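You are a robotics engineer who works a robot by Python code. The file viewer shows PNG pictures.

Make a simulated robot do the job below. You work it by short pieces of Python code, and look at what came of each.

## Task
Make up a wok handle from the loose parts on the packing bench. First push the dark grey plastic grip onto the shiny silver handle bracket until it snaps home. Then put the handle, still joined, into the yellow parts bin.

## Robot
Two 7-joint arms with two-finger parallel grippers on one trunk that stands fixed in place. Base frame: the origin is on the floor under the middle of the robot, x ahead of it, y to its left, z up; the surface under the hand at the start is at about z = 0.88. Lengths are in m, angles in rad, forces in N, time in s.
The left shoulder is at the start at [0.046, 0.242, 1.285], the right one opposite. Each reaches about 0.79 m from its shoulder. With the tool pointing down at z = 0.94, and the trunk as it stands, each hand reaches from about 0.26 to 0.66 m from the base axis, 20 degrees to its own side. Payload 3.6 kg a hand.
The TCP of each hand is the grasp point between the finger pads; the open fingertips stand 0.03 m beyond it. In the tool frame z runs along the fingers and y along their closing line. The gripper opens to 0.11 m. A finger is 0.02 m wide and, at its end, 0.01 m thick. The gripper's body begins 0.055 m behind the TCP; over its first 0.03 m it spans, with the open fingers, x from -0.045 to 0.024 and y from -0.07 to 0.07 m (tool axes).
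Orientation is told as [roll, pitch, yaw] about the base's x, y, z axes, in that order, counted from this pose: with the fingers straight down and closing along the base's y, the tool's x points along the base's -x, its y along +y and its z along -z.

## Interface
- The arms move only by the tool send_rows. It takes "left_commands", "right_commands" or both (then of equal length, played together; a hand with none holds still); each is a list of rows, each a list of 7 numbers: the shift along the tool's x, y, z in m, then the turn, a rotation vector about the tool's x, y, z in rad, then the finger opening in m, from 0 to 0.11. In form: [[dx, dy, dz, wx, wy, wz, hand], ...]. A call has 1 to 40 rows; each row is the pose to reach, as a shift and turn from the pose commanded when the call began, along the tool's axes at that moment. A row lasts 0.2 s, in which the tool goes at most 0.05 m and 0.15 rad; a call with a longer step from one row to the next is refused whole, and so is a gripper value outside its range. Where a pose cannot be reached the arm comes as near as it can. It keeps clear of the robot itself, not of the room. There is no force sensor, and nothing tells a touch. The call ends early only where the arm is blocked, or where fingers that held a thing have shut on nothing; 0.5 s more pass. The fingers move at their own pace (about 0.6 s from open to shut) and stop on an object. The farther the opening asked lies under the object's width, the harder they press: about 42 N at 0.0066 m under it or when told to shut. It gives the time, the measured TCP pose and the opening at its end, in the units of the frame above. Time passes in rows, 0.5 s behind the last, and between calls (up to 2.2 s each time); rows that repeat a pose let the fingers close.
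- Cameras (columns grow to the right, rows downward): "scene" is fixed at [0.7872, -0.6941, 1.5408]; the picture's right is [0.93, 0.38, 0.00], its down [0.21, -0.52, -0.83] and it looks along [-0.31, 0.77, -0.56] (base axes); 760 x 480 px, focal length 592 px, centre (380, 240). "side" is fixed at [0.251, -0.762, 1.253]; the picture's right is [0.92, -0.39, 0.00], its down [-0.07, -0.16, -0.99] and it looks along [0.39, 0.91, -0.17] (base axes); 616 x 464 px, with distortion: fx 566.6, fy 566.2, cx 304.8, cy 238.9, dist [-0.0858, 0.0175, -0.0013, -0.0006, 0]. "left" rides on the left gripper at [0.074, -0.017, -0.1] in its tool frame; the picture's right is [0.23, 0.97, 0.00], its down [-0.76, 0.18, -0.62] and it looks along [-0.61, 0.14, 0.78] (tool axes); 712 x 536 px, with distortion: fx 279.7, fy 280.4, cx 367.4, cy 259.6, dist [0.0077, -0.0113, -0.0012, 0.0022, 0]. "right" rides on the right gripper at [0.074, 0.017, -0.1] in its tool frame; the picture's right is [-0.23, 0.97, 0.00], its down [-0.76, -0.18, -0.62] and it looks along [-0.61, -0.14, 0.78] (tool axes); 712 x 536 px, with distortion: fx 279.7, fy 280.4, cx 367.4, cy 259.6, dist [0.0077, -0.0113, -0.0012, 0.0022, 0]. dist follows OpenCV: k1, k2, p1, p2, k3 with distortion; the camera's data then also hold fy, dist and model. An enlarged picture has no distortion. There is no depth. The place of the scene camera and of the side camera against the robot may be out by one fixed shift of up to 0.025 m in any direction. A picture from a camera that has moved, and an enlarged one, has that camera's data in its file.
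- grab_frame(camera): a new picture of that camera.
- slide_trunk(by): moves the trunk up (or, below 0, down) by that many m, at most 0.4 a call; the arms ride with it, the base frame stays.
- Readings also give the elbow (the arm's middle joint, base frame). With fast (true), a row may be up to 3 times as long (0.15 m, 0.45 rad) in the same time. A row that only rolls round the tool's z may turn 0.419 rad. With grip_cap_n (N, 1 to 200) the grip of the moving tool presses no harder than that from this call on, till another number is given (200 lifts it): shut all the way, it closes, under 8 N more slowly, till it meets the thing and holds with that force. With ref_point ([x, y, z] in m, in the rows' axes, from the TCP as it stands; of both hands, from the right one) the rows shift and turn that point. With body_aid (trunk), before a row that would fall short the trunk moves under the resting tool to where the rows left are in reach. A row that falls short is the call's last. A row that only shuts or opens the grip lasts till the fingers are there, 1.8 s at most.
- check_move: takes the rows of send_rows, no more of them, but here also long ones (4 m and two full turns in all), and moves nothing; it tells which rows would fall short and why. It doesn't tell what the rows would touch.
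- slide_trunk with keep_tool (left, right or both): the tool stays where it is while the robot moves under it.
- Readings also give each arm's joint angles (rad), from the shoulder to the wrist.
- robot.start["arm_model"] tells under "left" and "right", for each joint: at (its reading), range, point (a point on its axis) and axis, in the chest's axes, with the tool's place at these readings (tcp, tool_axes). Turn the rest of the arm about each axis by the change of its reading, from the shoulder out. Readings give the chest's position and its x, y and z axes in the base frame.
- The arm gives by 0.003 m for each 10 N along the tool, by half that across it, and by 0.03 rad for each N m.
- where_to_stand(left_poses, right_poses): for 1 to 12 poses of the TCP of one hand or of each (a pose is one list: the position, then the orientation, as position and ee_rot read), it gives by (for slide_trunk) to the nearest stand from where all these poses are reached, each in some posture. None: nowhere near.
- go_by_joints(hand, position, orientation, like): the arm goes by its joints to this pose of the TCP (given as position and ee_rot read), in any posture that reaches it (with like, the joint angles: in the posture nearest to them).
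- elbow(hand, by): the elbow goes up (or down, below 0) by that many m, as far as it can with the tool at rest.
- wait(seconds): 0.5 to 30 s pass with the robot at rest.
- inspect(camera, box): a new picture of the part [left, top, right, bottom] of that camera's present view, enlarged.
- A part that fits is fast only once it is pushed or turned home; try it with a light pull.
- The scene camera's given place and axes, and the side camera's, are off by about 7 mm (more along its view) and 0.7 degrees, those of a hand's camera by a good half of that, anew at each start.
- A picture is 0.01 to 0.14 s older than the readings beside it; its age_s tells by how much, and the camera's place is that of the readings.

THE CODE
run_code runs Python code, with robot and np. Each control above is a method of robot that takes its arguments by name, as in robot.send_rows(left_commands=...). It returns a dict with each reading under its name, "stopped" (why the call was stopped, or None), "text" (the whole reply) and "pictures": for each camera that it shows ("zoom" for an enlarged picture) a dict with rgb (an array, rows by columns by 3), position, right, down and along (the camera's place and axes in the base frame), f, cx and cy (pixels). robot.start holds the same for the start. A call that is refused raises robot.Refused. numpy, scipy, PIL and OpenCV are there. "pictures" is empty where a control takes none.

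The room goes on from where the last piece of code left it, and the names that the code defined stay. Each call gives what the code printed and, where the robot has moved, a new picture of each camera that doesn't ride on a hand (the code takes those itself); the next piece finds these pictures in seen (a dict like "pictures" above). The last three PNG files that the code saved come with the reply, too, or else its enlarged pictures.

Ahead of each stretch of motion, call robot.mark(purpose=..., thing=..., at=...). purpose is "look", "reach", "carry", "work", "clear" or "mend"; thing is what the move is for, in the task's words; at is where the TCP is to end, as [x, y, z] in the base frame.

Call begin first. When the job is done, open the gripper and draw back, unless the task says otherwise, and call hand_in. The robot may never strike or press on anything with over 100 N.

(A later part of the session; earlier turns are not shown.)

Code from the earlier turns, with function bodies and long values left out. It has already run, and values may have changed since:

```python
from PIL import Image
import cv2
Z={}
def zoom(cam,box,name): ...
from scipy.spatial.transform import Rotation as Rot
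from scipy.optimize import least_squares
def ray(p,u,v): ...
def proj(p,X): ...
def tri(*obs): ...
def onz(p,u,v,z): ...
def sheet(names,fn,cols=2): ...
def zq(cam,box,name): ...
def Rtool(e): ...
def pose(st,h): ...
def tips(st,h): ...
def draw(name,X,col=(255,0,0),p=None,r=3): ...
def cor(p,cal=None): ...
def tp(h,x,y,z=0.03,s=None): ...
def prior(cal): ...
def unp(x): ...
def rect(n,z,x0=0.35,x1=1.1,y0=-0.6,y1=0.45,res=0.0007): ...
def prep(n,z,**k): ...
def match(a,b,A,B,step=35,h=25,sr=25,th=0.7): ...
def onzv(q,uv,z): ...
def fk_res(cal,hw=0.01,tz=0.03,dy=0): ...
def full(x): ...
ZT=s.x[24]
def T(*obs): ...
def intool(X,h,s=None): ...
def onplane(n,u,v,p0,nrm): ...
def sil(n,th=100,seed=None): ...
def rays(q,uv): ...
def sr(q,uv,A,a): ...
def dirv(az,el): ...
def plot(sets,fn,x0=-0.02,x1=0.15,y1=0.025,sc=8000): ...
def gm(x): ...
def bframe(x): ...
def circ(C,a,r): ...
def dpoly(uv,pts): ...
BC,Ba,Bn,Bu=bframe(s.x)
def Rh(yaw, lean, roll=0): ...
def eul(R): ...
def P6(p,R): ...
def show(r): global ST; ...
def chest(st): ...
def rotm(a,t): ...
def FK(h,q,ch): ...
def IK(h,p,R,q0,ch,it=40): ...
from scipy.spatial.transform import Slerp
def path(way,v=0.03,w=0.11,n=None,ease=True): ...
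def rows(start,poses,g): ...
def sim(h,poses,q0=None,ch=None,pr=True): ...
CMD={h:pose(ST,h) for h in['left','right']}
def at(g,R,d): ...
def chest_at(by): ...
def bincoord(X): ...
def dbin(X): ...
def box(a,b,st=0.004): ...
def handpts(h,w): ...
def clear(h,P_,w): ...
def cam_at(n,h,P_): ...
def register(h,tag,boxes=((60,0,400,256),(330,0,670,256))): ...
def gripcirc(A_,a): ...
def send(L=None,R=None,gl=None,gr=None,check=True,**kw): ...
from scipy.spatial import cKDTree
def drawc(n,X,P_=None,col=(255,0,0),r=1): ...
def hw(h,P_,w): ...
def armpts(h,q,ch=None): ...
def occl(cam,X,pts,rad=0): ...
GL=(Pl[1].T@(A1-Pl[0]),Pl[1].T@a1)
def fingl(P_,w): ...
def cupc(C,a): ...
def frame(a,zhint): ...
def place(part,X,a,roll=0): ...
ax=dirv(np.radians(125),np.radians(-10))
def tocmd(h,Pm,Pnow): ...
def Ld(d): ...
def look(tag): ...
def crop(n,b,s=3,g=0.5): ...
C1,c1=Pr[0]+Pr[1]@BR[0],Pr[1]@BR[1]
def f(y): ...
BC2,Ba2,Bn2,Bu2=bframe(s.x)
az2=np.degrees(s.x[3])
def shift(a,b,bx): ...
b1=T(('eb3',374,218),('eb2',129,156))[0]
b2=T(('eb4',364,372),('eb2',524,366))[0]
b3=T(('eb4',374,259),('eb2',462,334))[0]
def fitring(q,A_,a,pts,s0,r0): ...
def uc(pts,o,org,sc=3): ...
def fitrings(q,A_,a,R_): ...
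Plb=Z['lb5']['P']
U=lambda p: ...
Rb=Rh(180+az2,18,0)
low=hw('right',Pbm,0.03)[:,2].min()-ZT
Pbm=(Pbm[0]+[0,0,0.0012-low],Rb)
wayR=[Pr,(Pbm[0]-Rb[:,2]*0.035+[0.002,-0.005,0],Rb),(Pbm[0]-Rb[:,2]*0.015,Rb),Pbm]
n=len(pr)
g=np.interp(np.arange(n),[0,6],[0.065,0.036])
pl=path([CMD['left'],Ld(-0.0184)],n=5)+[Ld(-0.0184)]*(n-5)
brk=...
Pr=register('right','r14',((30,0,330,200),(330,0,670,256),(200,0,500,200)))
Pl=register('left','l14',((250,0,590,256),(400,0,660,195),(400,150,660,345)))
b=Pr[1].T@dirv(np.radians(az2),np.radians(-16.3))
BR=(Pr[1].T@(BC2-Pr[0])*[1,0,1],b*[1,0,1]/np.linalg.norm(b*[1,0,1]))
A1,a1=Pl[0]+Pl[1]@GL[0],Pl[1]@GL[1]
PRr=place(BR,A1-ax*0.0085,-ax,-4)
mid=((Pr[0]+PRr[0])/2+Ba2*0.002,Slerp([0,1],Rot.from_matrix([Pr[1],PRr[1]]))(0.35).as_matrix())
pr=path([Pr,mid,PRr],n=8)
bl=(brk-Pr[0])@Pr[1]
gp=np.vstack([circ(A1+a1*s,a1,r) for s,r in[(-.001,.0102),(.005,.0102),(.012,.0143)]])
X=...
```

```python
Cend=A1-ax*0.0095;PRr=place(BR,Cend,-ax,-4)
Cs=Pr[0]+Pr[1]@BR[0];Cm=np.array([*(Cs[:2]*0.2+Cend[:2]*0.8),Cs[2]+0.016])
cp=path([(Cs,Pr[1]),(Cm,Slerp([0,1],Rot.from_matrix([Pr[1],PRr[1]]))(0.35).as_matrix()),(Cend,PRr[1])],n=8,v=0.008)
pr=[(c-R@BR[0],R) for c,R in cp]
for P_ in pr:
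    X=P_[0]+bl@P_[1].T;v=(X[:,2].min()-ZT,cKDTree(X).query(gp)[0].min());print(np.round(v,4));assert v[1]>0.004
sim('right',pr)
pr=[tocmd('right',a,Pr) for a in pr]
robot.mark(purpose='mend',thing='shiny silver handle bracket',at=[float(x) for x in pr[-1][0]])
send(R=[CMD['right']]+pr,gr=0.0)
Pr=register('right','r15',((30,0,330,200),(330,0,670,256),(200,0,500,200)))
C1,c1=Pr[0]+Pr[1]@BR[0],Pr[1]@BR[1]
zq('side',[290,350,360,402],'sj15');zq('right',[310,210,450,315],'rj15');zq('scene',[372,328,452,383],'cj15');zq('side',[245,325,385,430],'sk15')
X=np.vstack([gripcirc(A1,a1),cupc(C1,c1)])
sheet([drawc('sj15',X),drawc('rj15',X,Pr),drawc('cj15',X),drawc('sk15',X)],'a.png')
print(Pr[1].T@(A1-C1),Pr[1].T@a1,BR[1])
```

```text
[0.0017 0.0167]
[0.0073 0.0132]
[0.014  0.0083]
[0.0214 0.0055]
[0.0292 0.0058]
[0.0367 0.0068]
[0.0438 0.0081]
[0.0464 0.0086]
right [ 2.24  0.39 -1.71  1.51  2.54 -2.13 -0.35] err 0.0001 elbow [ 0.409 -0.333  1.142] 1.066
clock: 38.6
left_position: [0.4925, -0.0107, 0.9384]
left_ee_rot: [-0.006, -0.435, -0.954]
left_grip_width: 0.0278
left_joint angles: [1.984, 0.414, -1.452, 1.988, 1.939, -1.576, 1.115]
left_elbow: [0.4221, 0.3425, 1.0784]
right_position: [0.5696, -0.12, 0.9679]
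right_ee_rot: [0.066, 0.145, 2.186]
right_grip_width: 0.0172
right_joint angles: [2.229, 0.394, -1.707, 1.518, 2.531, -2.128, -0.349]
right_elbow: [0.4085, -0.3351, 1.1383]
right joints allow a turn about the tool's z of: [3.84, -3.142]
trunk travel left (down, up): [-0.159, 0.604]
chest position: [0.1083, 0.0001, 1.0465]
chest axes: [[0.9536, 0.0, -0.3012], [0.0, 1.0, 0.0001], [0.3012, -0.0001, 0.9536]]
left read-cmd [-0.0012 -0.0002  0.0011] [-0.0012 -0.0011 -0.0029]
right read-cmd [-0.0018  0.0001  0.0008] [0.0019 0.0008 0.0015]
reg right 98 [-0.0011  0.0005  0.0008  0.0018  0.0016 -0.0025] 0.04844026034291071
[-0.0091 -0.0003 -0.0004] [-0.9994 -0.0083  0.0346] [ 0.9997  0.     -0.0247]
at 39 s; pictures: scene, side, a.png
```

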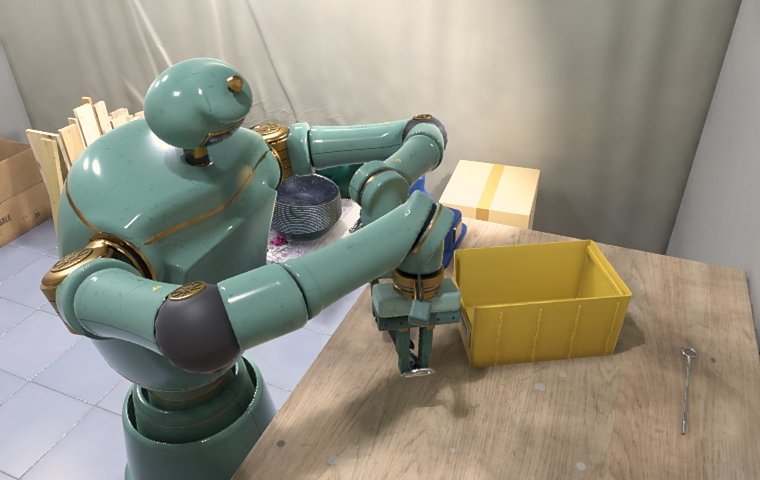

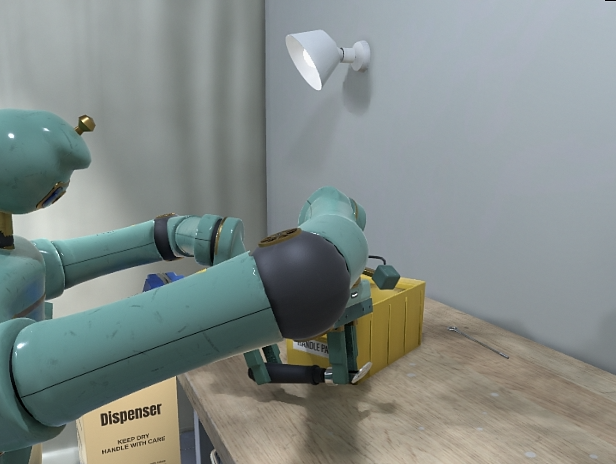

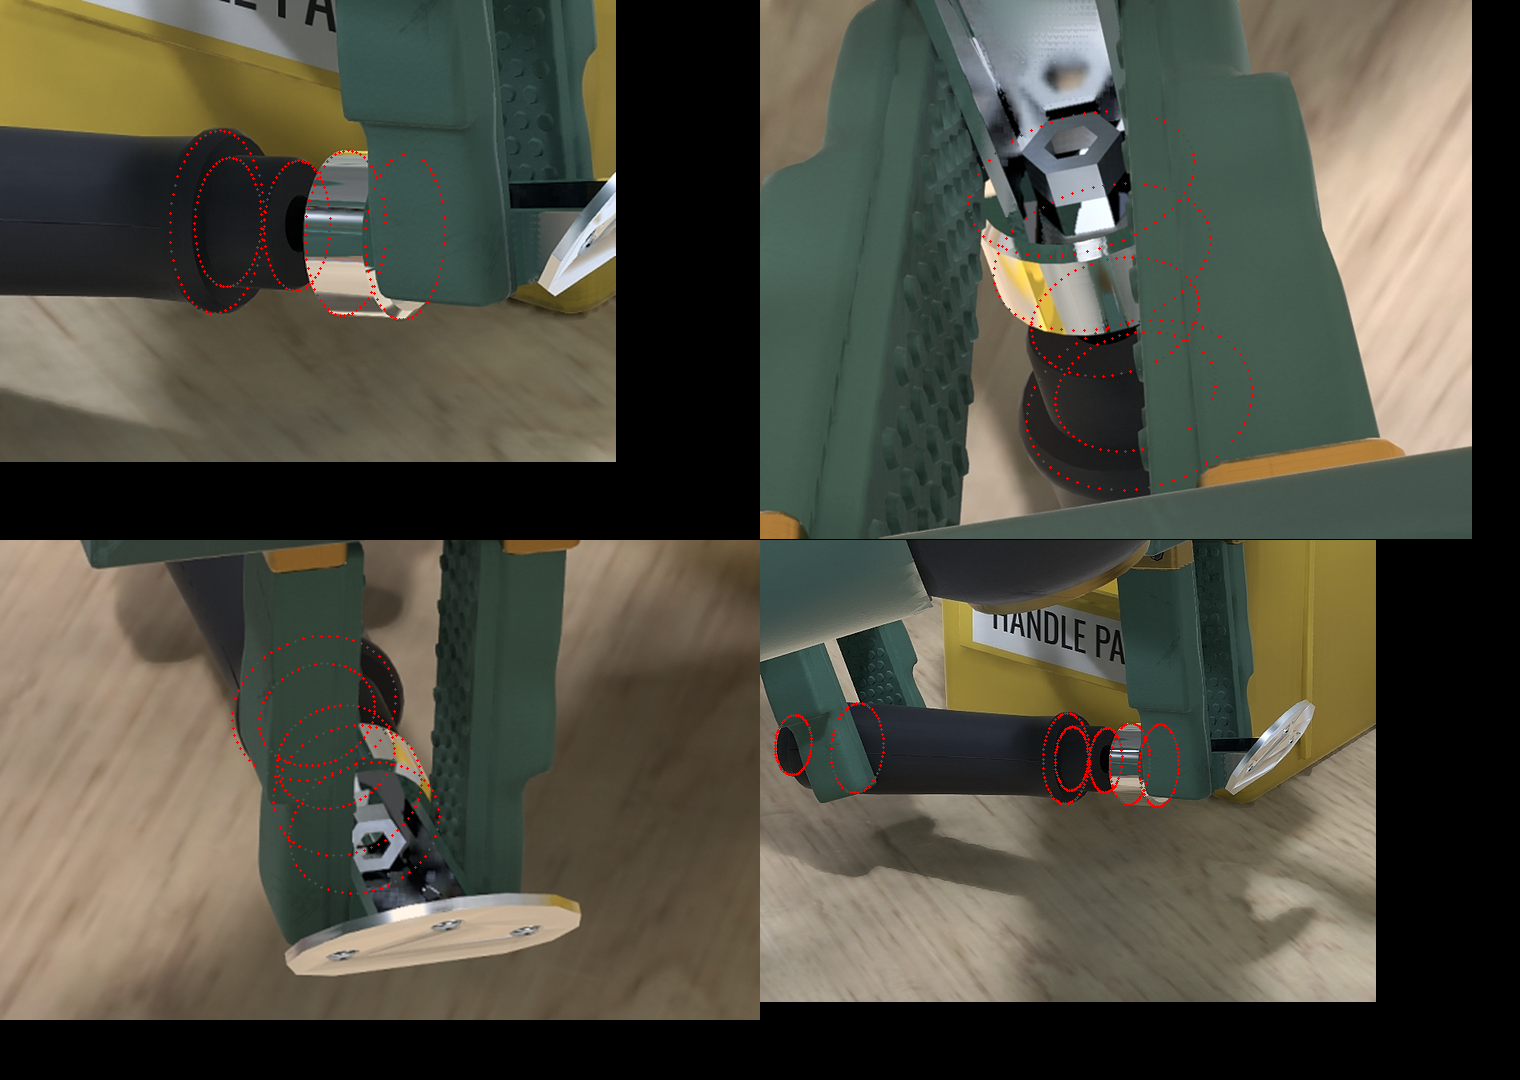

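```python
corr=Pr[1]@np.array([0,0.0006,0.0008]);push=-ax
L0=(CMD['left'][0]+corr+push*0.0091,CMD['left'][1])
pl=[(CMD['left'][0]+corr*0.7+push*0.002,L0[1])]+[Ld(d) for d in[-0.004,-0.001,0.002,0.005,0.008,0.011,0.0135,0.016,0.0185,0.021,0.023,0.0243,0.025]]
robot.mark(purpose='work',thing='dark grey plastic grip',at=[float(x) for x in Ld(0.012)[0]])
send(L=pl,gl=0.0)
look('16')
Image.fromarray(np.vstack([np.hstack([crop('sj11',(235,120,455,340)),crop('sj16',(205,120,425,340))]),np.hstack([crop('rj11',(190,210,410,430)),crop('rj16',(190,210,410,430))])])).save('b.png')
```

```text
clock: 41.6
left_position: [0.5092, -0.0365, 0.9439]
left_ee_rot: [-0.007, -0.424, -0.956]
left_grip_width: 0.0278
left_joint angles: [1.995, 0.326, -1.454, 1.862, 1.958, -1.587, 1.079]
left_elbow: [0.4317, 0.3127, 1.0773]
right_position: [0.5744, -0.1258, 0.9683]
right_ee_rot: [0.068, 0.17, 2.182]
right_grip_width: 0.0166
right_joint angles: [2.232, 0.394, -1.716, 1.511, 2.52, -2.142, -0.349]
right_elbow: [0.4098, -0.3347, 1.1424]
left joints allow a turn about the tool's z of: [4.538, -2.793]
trunk travel left (down, up): [-0.159, 0.604]
chest position: [0.1083, 0.0001, 1.0465]
chest axes: [[0.9536, 0.0, -0.3012], [0.0, 1.0, 0.0001], [0.3012, -0.0001, 0.9536]]
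left read-cmd [-0.0033  0.002   0.0014] [ 0.0072  0.006  -0.0053]
right read-cmd [ 0.003  -0.0057  0.0012] [-0.0197 -0.0119 -0.0028]
tip-mouth [ 0.0108  0.0019 -0.0016] [-0.9999 -0.0077 -0.0085]
at 42 s; pictures: scene, side, a.png, b.png
```

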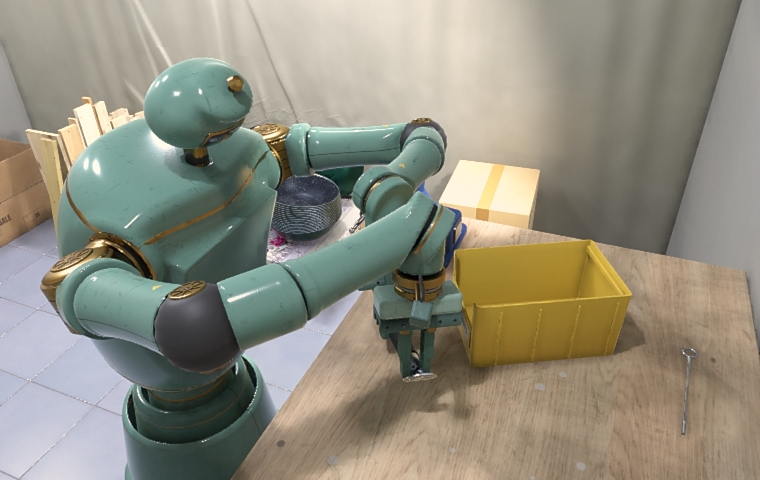

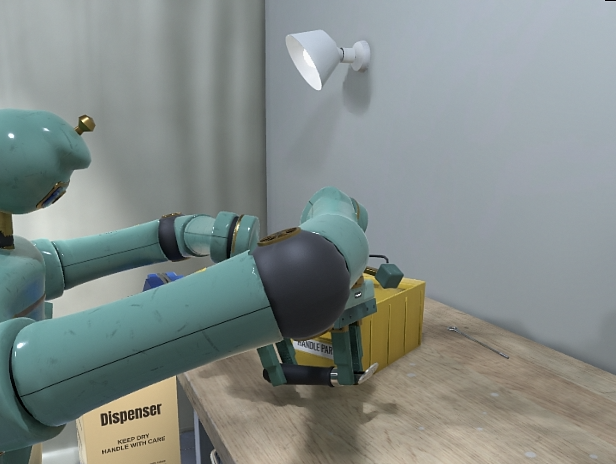

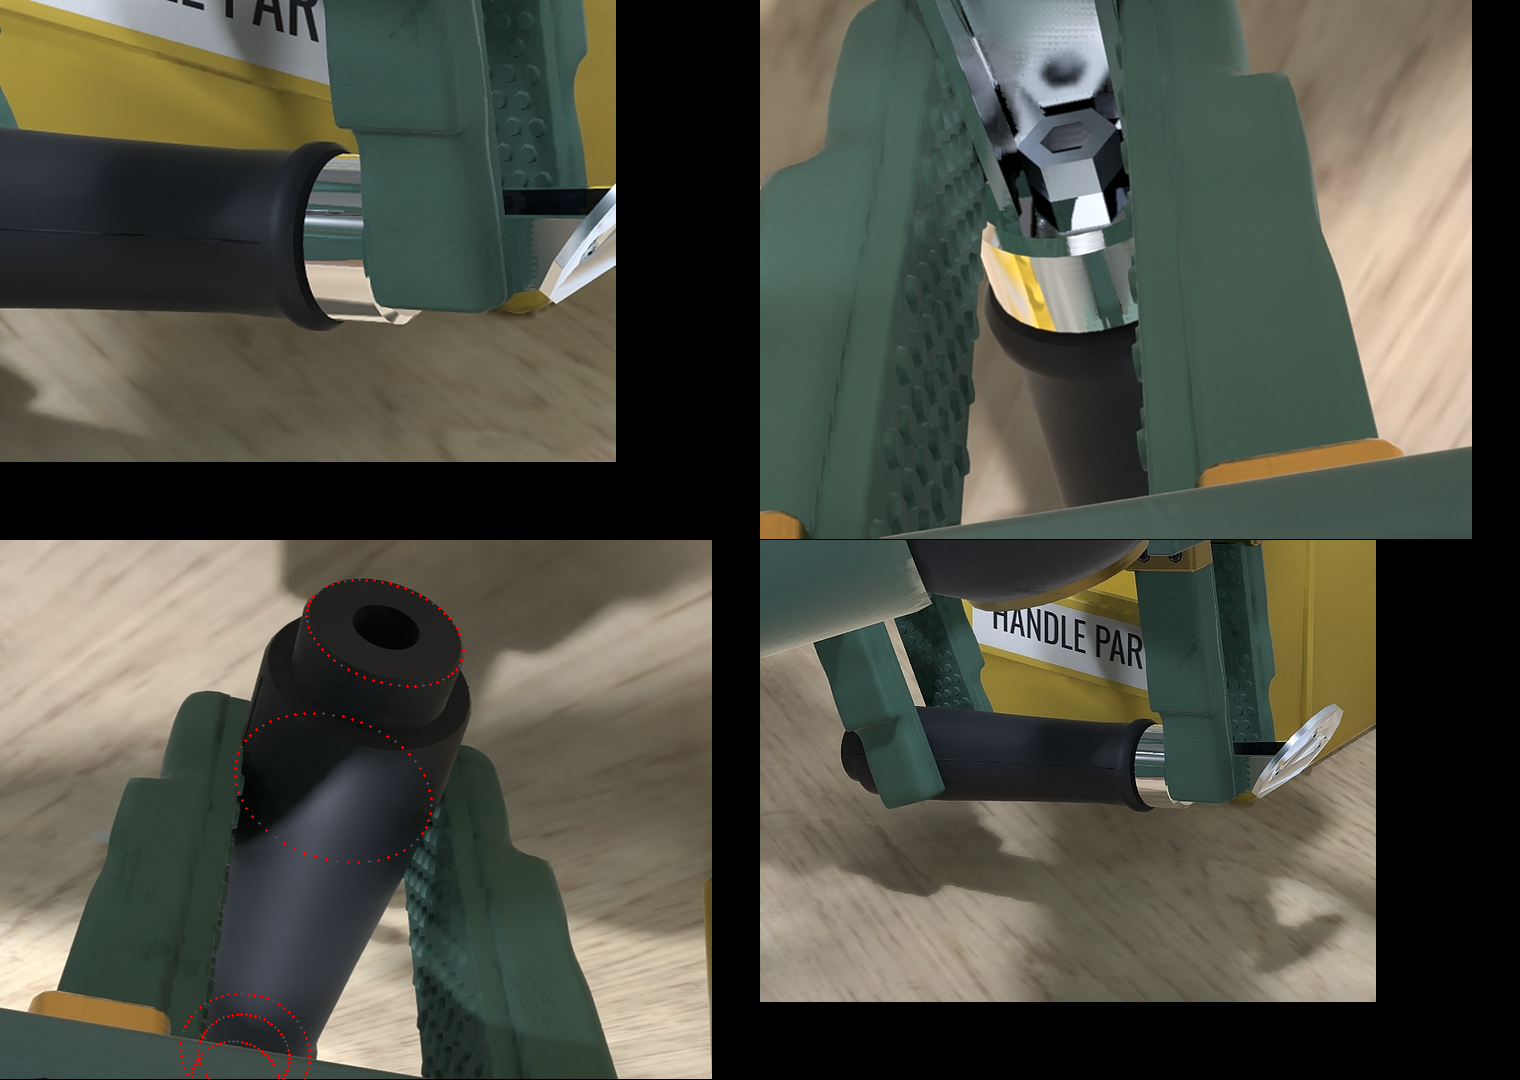

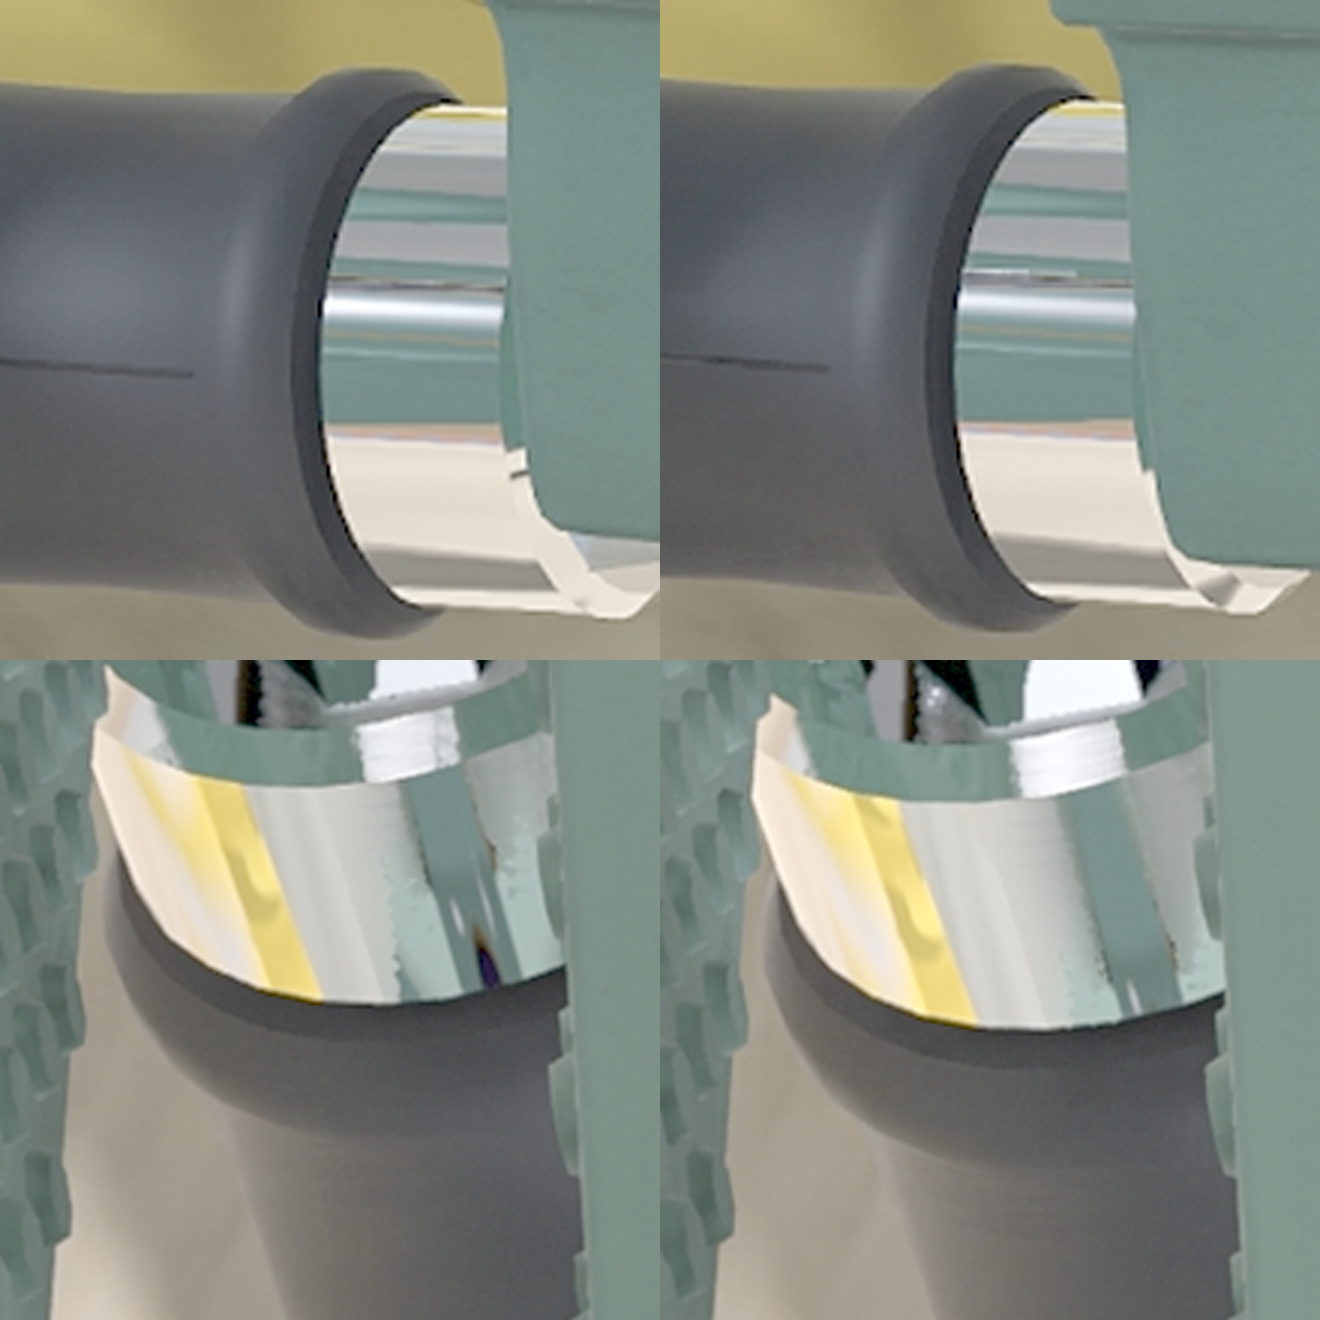

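```python
def salong(n,u,v):
    return sr(cor(n),np.array([[u,v]],float),A1,push)[0][0]
def track(a,b,bx):
    T_=Z[a]['rgb'][bx[1]:bx[3],bx[0]:bx[2]];c=cv2.matchTemplate(Z[b]['rgb'],T_,cv2.TM_CCOEFF_NORMED);y,x=np.unravel_index(c.argmax(),c.shape)
    dx=(x-Z[b]['cx'])/Z[b]['f']-(bx[0]-Z[a]['cx'])/Z[a]['f'];dy=(y-Z[b]['cy'])/Z[b]['f']-(bx[1]-Z[a]['cy'])/Z[a]['f']
    return round(dx*Z[a]['f']/5.5,2),round(dy*Z[a]['f']/6.5,2),round(float(c.max()),2)
print([(n,Z[n]['f'],Z[n]['cx']) for n in['sj15','sj16']])
for t in['9','10','11','12','13']:print(t,'finger',track('sj8','sj'+t,(380,20,560,150)),'collar',track('sj8','sj'+t,(120,160,215,330)))
print('16 finger',track('sj15','sj16',(380,20,560,150)),'collar',track('sj15','sj16',(125,140,220,310)))
```

```text
[('sj15', 4926.3, 130.4), ('sj16', 4926.3, 78.0)]
9 finger (np.float64(-0.18), np.float64(-0.15), 0.98) collar (np.float64(0.55), np.float64(-1.23), 0.89)
10 finger (np.float64(3.27), np.float64(0.15), 0.98) collar (np.float64(1.82), np.float64(-1.38), 0.9)
11 finger (np.float64(6.73), np.float64(0.92), 0.96) collar (np.float64(3.27), np.float64(-0.77), 0.9)
12 finger (np.float64(-2.36), np.float64(-0.77), 0.98) collar (np.float64(-2.0), np.float64(-2.46), 0.88)
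13 finger (np.float64(-12.36), np.float64(-1.54), 0.35) collar (np.float64(16.18), np.float64(-2.0), 0.83)
16 finger (np.float64(7.89), np.float64(0.92), 0.91) collar (np.float64(-0.47), np.float64(1.69), 0.86)
at 42 s; pictures: none, as the robot has not moved
```

```python
robot.mark(purpose='work',thing='dark grey plastic grip',at=[float(x) for x in Ld(0.0095)[0]])
send(L=[Ld(d) for d in[0.0225,0.019,0.0155,0.013,0.0113,0.0102,0.0095]],gl=0.0)
look('17');print(track('sj15','sj17',(380,20,560,150)))
show(robot.wait(seconds=1.0))
look('18');print(track('sj15','sj18',(380,20,560,150)))
Image.fromarray(np.vstack([np.hstack([crop('sj17',(155,110,375,330)),crop('sj18',(155,110,375,330))]),np.hstack([crop('rj17',(190,210,410,430)),crop('rj18',(190,210,410,430))])])).save('b.png')
```

```text
clock: 43.3
left_position: [0.5029, -0.0274, 0.9412]
left_ee_rot: [-0.007, -0.437, -0.958]
left_grip_width: 0.0278
left_joint angles: [1.986, 0.361, -1.454, 1.915, 1.937, -1.574, 1.094]
left_elbow: [0.4269, 0.3207, 1.0776]
right_position: [0.5684, -0.1191, 0.9669]
right_ee_rot: [0.067, 0.142, 2.186]
right_grip_width: 0.0166
right_joint angles: [2.229, 0.391, -1.709, 1.518, 2.534, -2.128, -0.347]
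right_elbow: [0.4111, -0.3362, 1.1395]
left joints allow a turn about the tool's z of: [4.363, -2.967]
trunk travel left (down, up): [-0.159, 0.604]
chest position: [0.1083, 0.0002, 1.0465]
chest axes: [[0.9536, 0.0, -0.3012], [0.0, 1.0, 0.0], [0.3012, 0.0, 0.9536]]
left read-cmd [-0.0009 -0.0015  0.0014] [-0.0034 -0.0015 -0.0073]
right read-cmd [-0.003   0.001  -0.0002] [0.0038 0.0034 0.0014]
tip-mouth [ 0.0094  0.0009 -0.0016] [-0.9993 -0.0164  0.032 ]
(np.float64(-1.56), np.float64(-0.15), 0.97)
clock: 44.3
left_position: [0.503, -0.0273, 0.9411]
left_ee_rot: [-0.007, -0.437, -0.958]
left_grip_width: 0.0278
left_joint angles: [1.986, 0.361, -1.454, 1.915, 1.937, -1.574, 1.094]
left_elbow: [0.4269, 0.3207, 1.0776]
right_position: [0.5684, -0.1191, 0.9669]
right_ee_rot: [0.067, 0.142, 2.186]
right_grip_width: 0.0166
right_joint angles: [2.229, 0.391, -1.707, 1.517, 2.534, -2.126, -0.347]
right_elbow: [0.4119, -0.3333, 1.1402]
trunk travel left (down, up): [-0.159, 0.604]
chest position: [0.1083, 0.0002, 1.0465]
chest axes: [[0.9536, 0.0, -0.3012], [0.0, 1.0, 0.0], [0.3012, 0.0, 0.9536]]
tip-mouth [ 0.0094  0.0008 -0.0015] [-0.9993 -0.0164  0.032 ]
(np.float64(-1.56), np.float64(0.0), 0.98)
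at 44 s; pictures: scene, side, a.png, b.png
```

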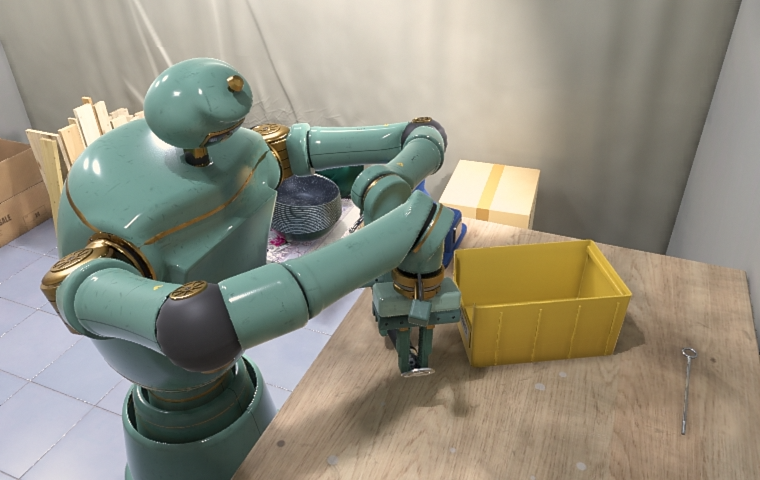

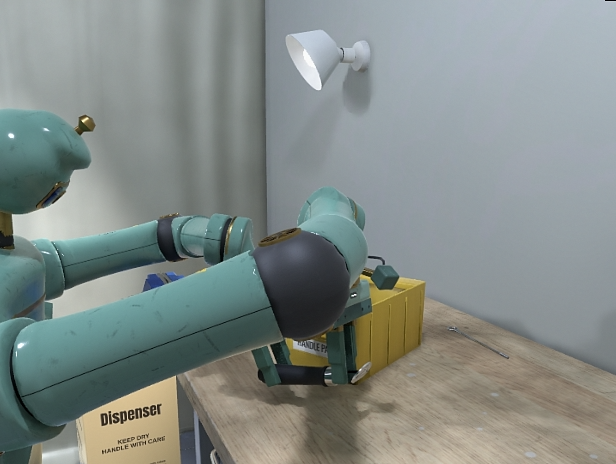

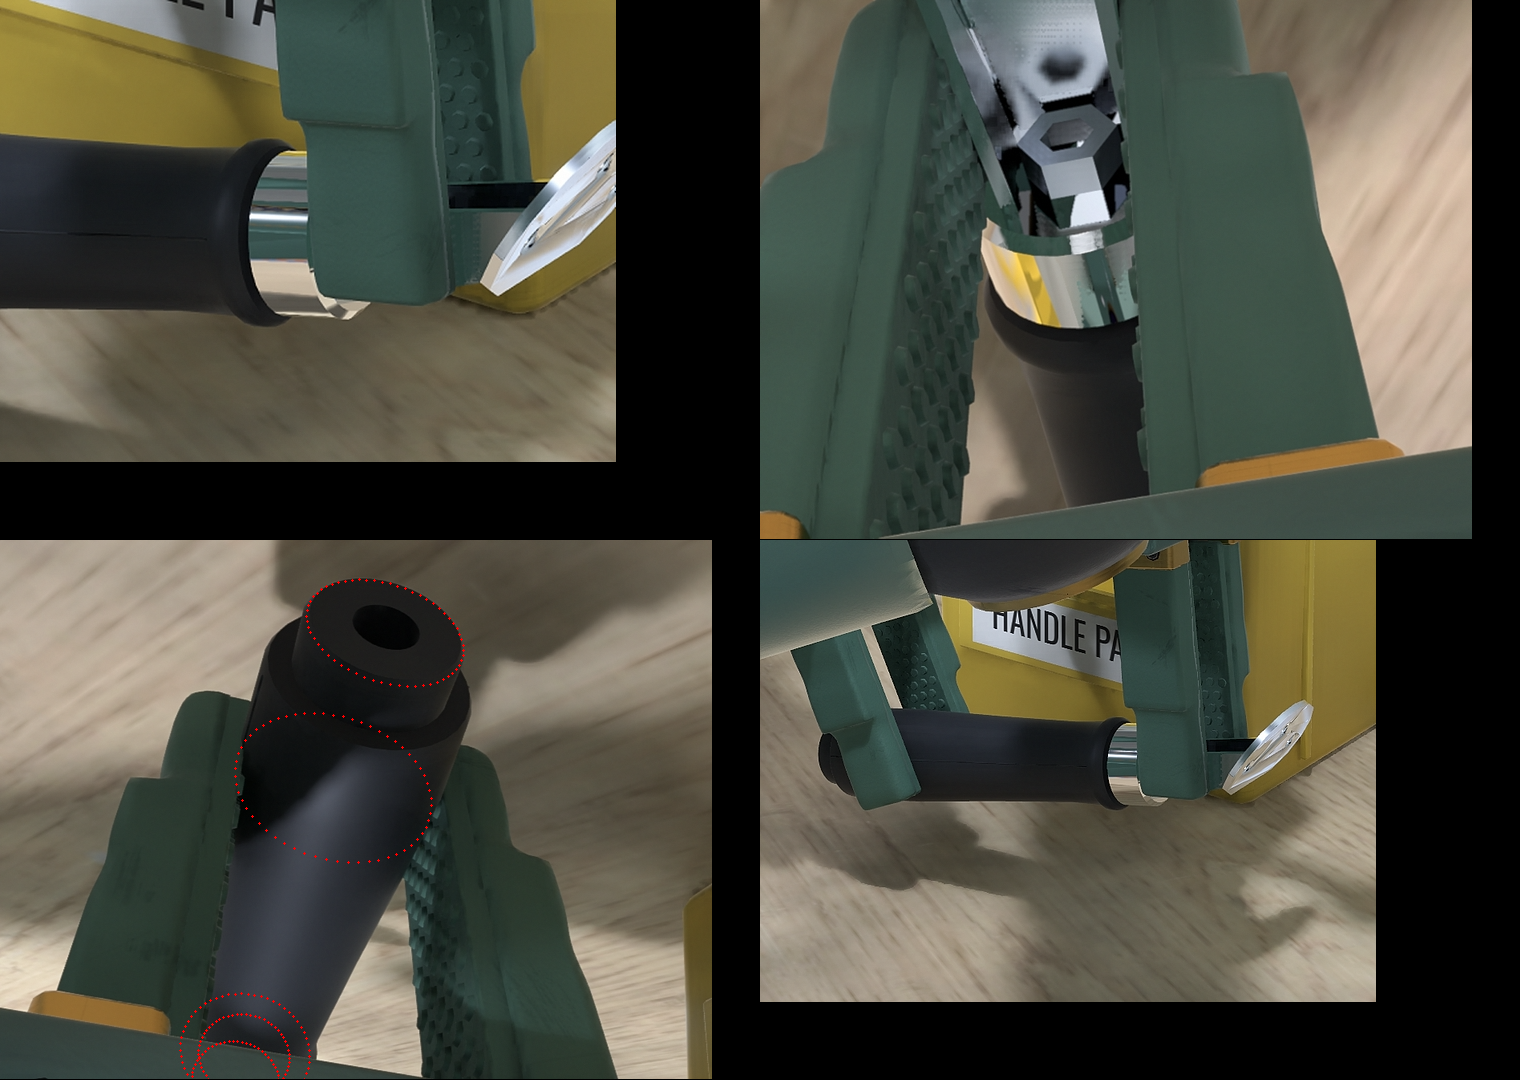

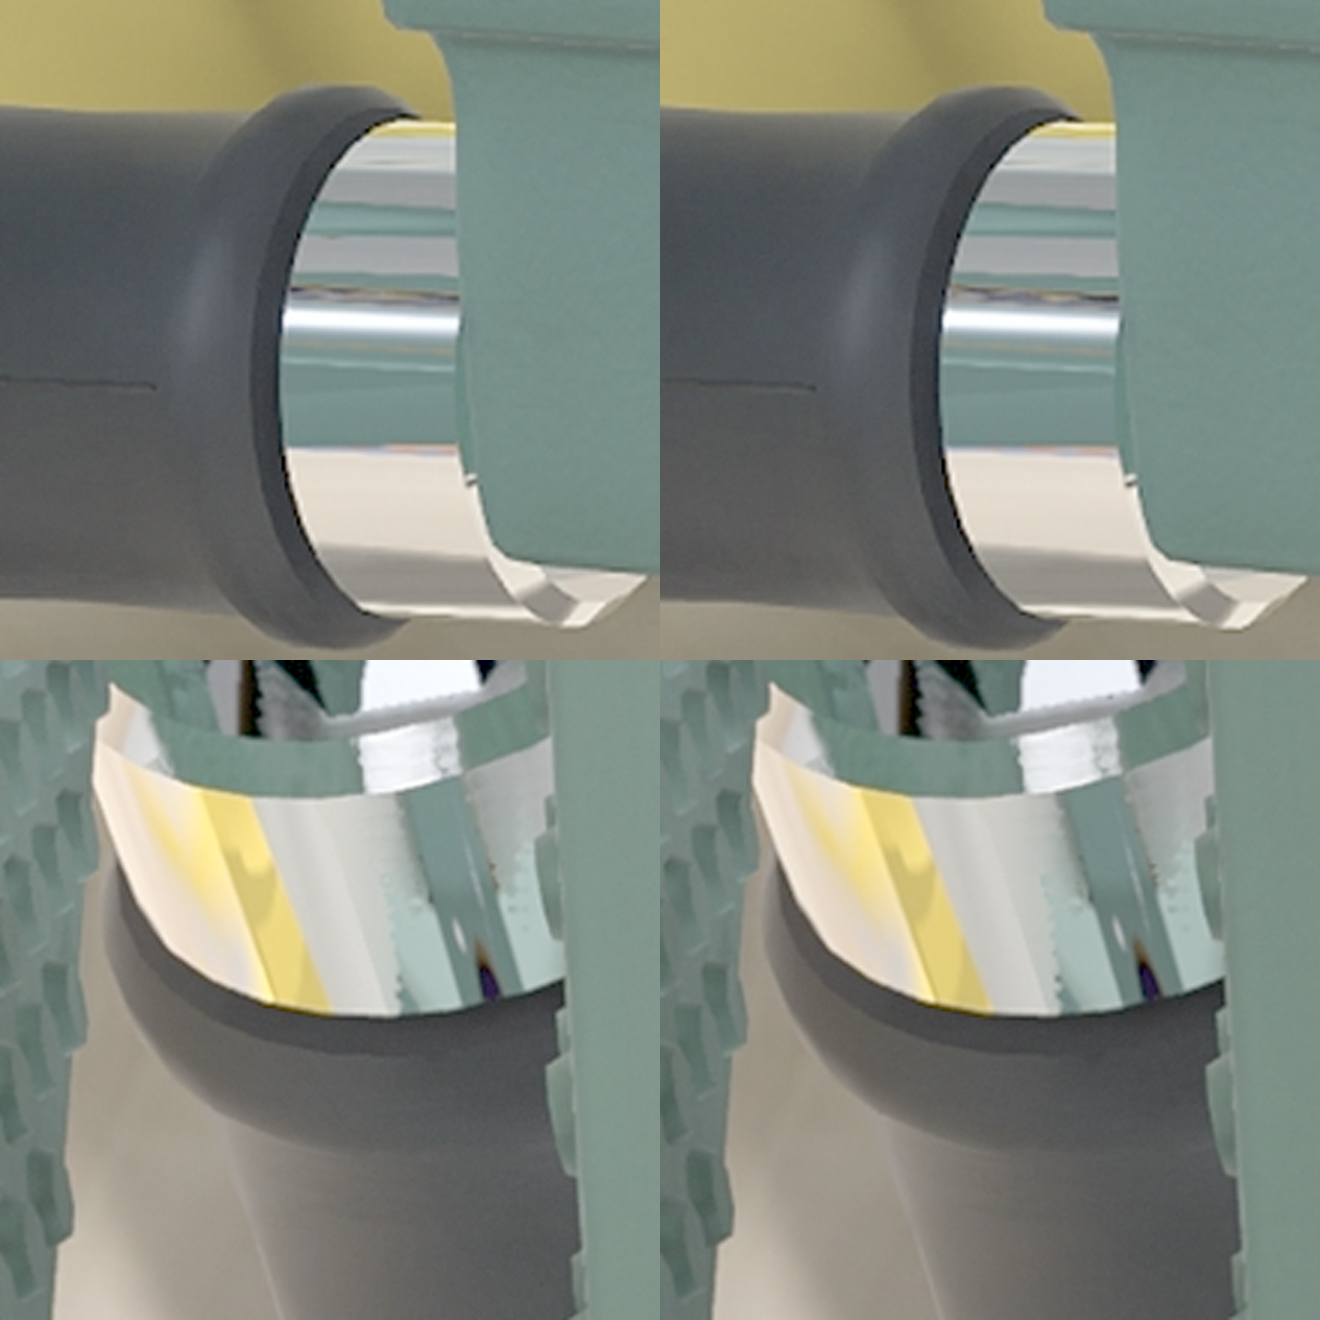

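```python
send(L=[Ld(0.0105),Ld(0.0114)],gl=0.0)
look('19');t=track('sj15','sj19',(380,20,560,150));print(t)
Image.fromarray(np.hstack([crop('sj18',(155,110,375,330)),crop('sj19',(155,110,375,330))])).save('b.png')
```

```text
clock: 44.9
left_position: [0.5029, -0.0275, 0.9417]
left_ee_rot: [-0.008, -0.438, -0.956]
left_grip_width: 0.0278
left_joint angles: [1.988, 0.358, -1.452, 1.909, 1.939, -1.574, 1.091]
left_elbow: [0.4272, 0.3223, 1.0775]
right_position: [0.5699, -0.1183, 0.9674]
right_ee_rot: [0.066, 0.144, 2.183]
right_grip_width: 0.0169
right_joint angles: [2.229, 0.391, -1.707, 1.515, 2.534, -2.128, -0.349]
right_elbow: [0.4119, -0.3333, 1.1402]
left joints allow a turn about the tool's z of: [4.538, -2.967]
trunk travel left (down, up): [-0.159, 0.604]
chest position: [0.1083, 0.0001, 1.0465]
chest axes: [[0.9536, 0.0, -0.3012], [0.0, 1.0, 0.0001], [0.3012, -0.0001, 0.9536]]
left read-cmd [-0.0019 -0.      0.0016] [-0.0047 -0.0013 -0.0057]
right read-cmd [-0.0015  0.0018  0.0003] [ 0.0027  0.0014 -0.0015]
tip-mouth [ 0.0093  0.0026 -0.0017] [-0.9994 -0.0116  0.0314]
(np.float64(-0.65), np.float64(-0.15), 0.97)
at 45 s; pictures: scene, side, a.png, b.png
```

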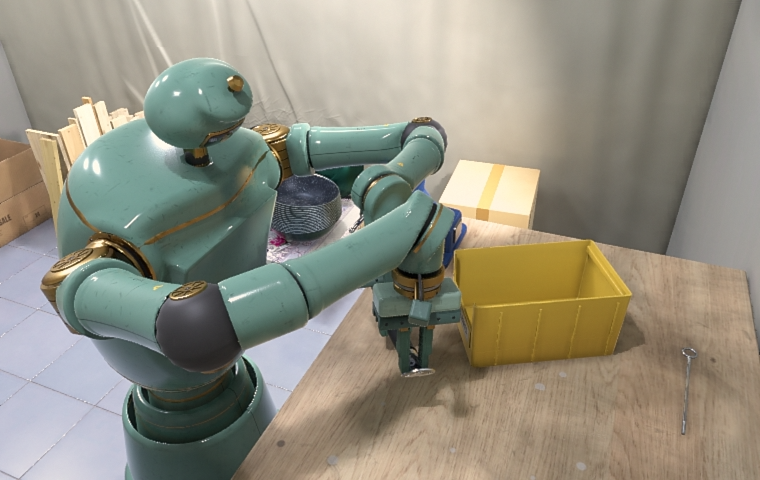

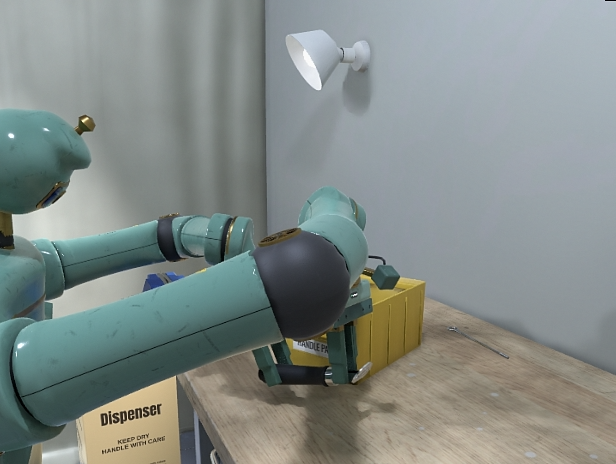

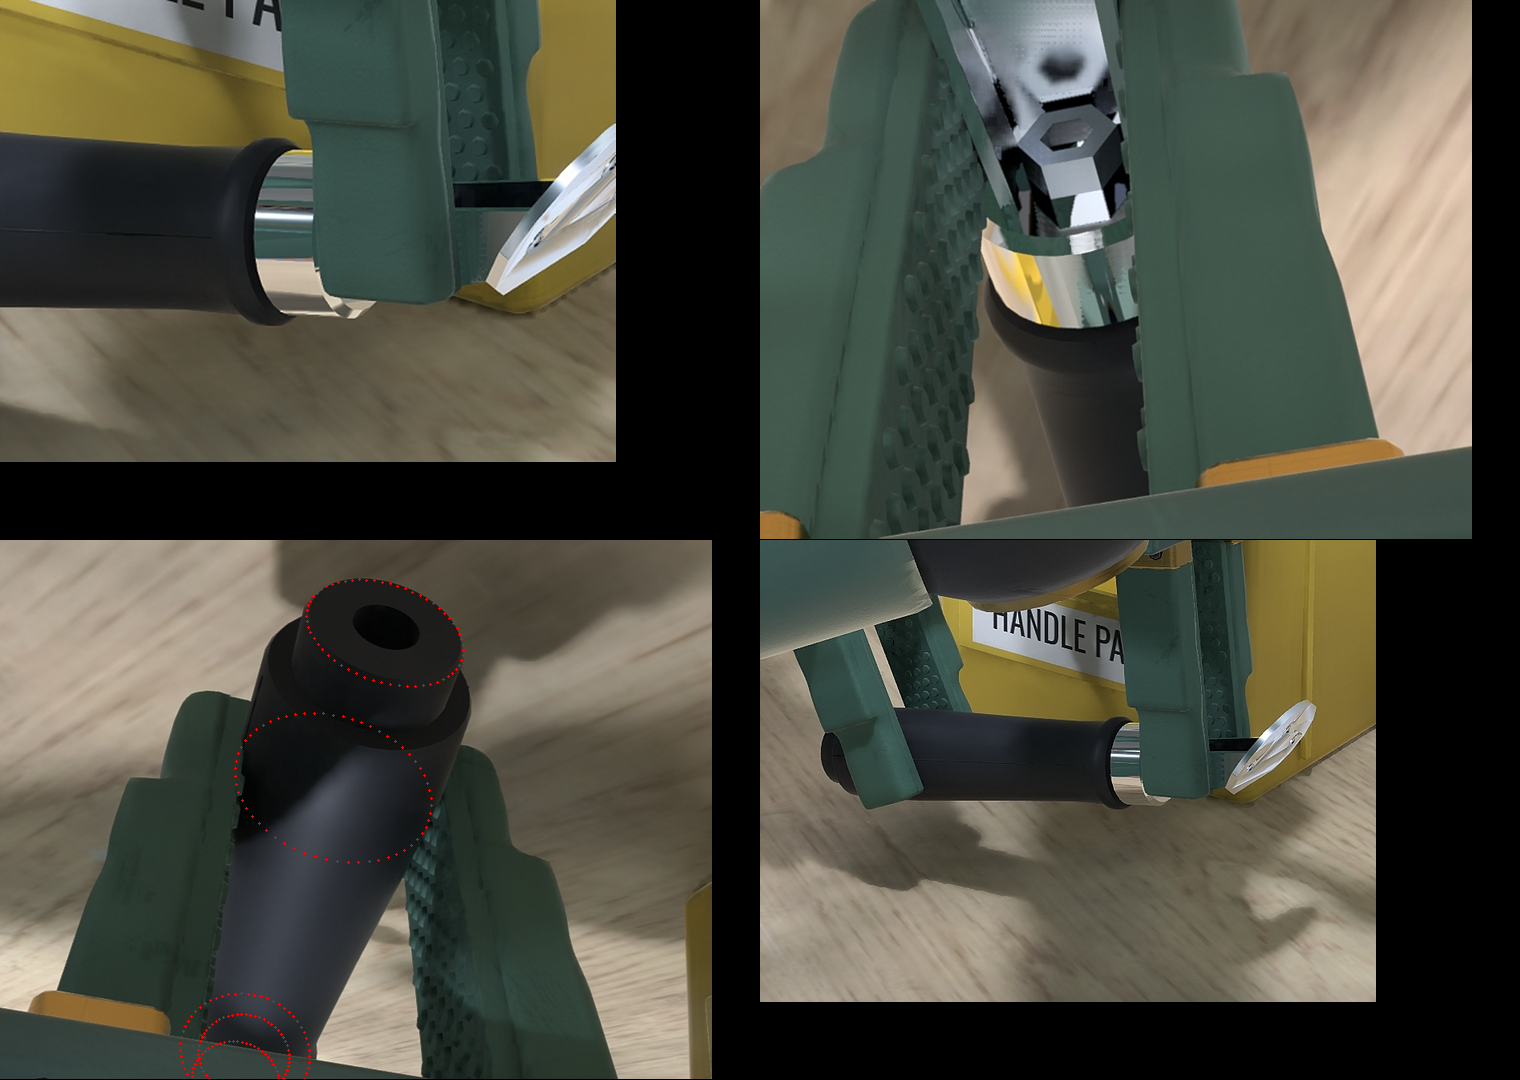

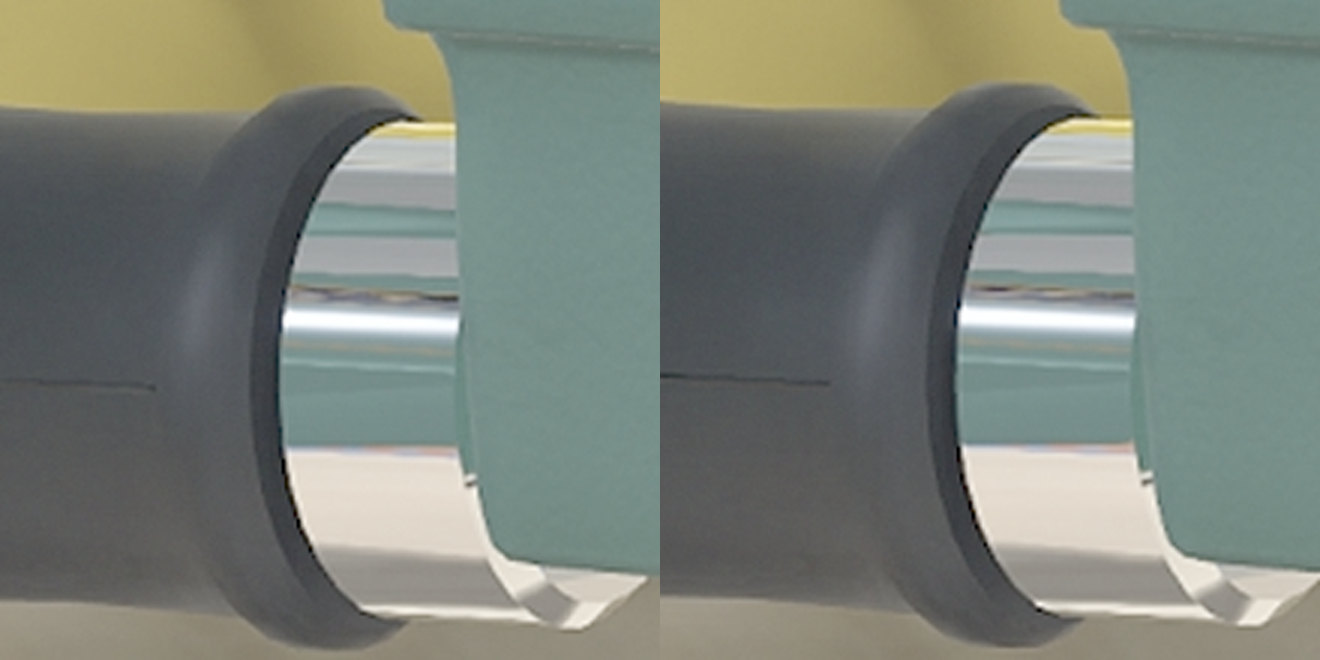

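```python
robot.mark(purpose='clear',thing='shiny silver handle bracket',at=[0.55,-0.27,1.05])
send(R=[CMD['right']]*2,gr=[0.018,0.028])
look('20')
Image.fromarray(np.hstack([crop('sj19',(155,110,375,330)),crop('sj20',(155,110,375,330))])).save('b.png')
```

```text
clock: 46.0
left_position: [0.5031, -0.0272, 0.9414]
left_ee_rot: [-0.009, -0.433, -0.951]
left_grip_width: 0.0278
left_joint angles: [1.988, 0.356, -1.456, 1.908, 1.943, -1.576, 1.094]
left_elbow: [0.4284, 0.3241, 1.0782]
right_position: [0.5697, -0.1205, 0.9687]
right_ee_rot: [0.069, 0.144, 2.184]
right_grip_width: 0.0275
right_joint angles: [2.231, 0.391, -1.71, 1.515, 2.536, -2.131, -0.347]
right_elbow: [0.4081, -0.3347, 1.1428]
right joints allow a turn about the tool's z of: [3.84, -3.142]
trunk travel left (down, up): [-0.159, 0.604]
chest position: [0.1083, 0.0002, 1.0465]
chest axes: [[0.9536, 0.0, -0.3011], [0.0, 1.0, 0.0], [0.3011, 0.0, 0.9536]]
left read-cmd [-0.0017  0.0003  0.0013] [-0.0012  0.0023 -0.0012]
right read-cmd [-0.0017 -0.0004  0.0016] [ 0.001   0.0038 -0.0009]
tip-mouth [0.0072 0.0001 0.    ] [-0.9996 -0.0077  0.0266]
at 46 s; pictures: scene, side, a.png, b.png
```

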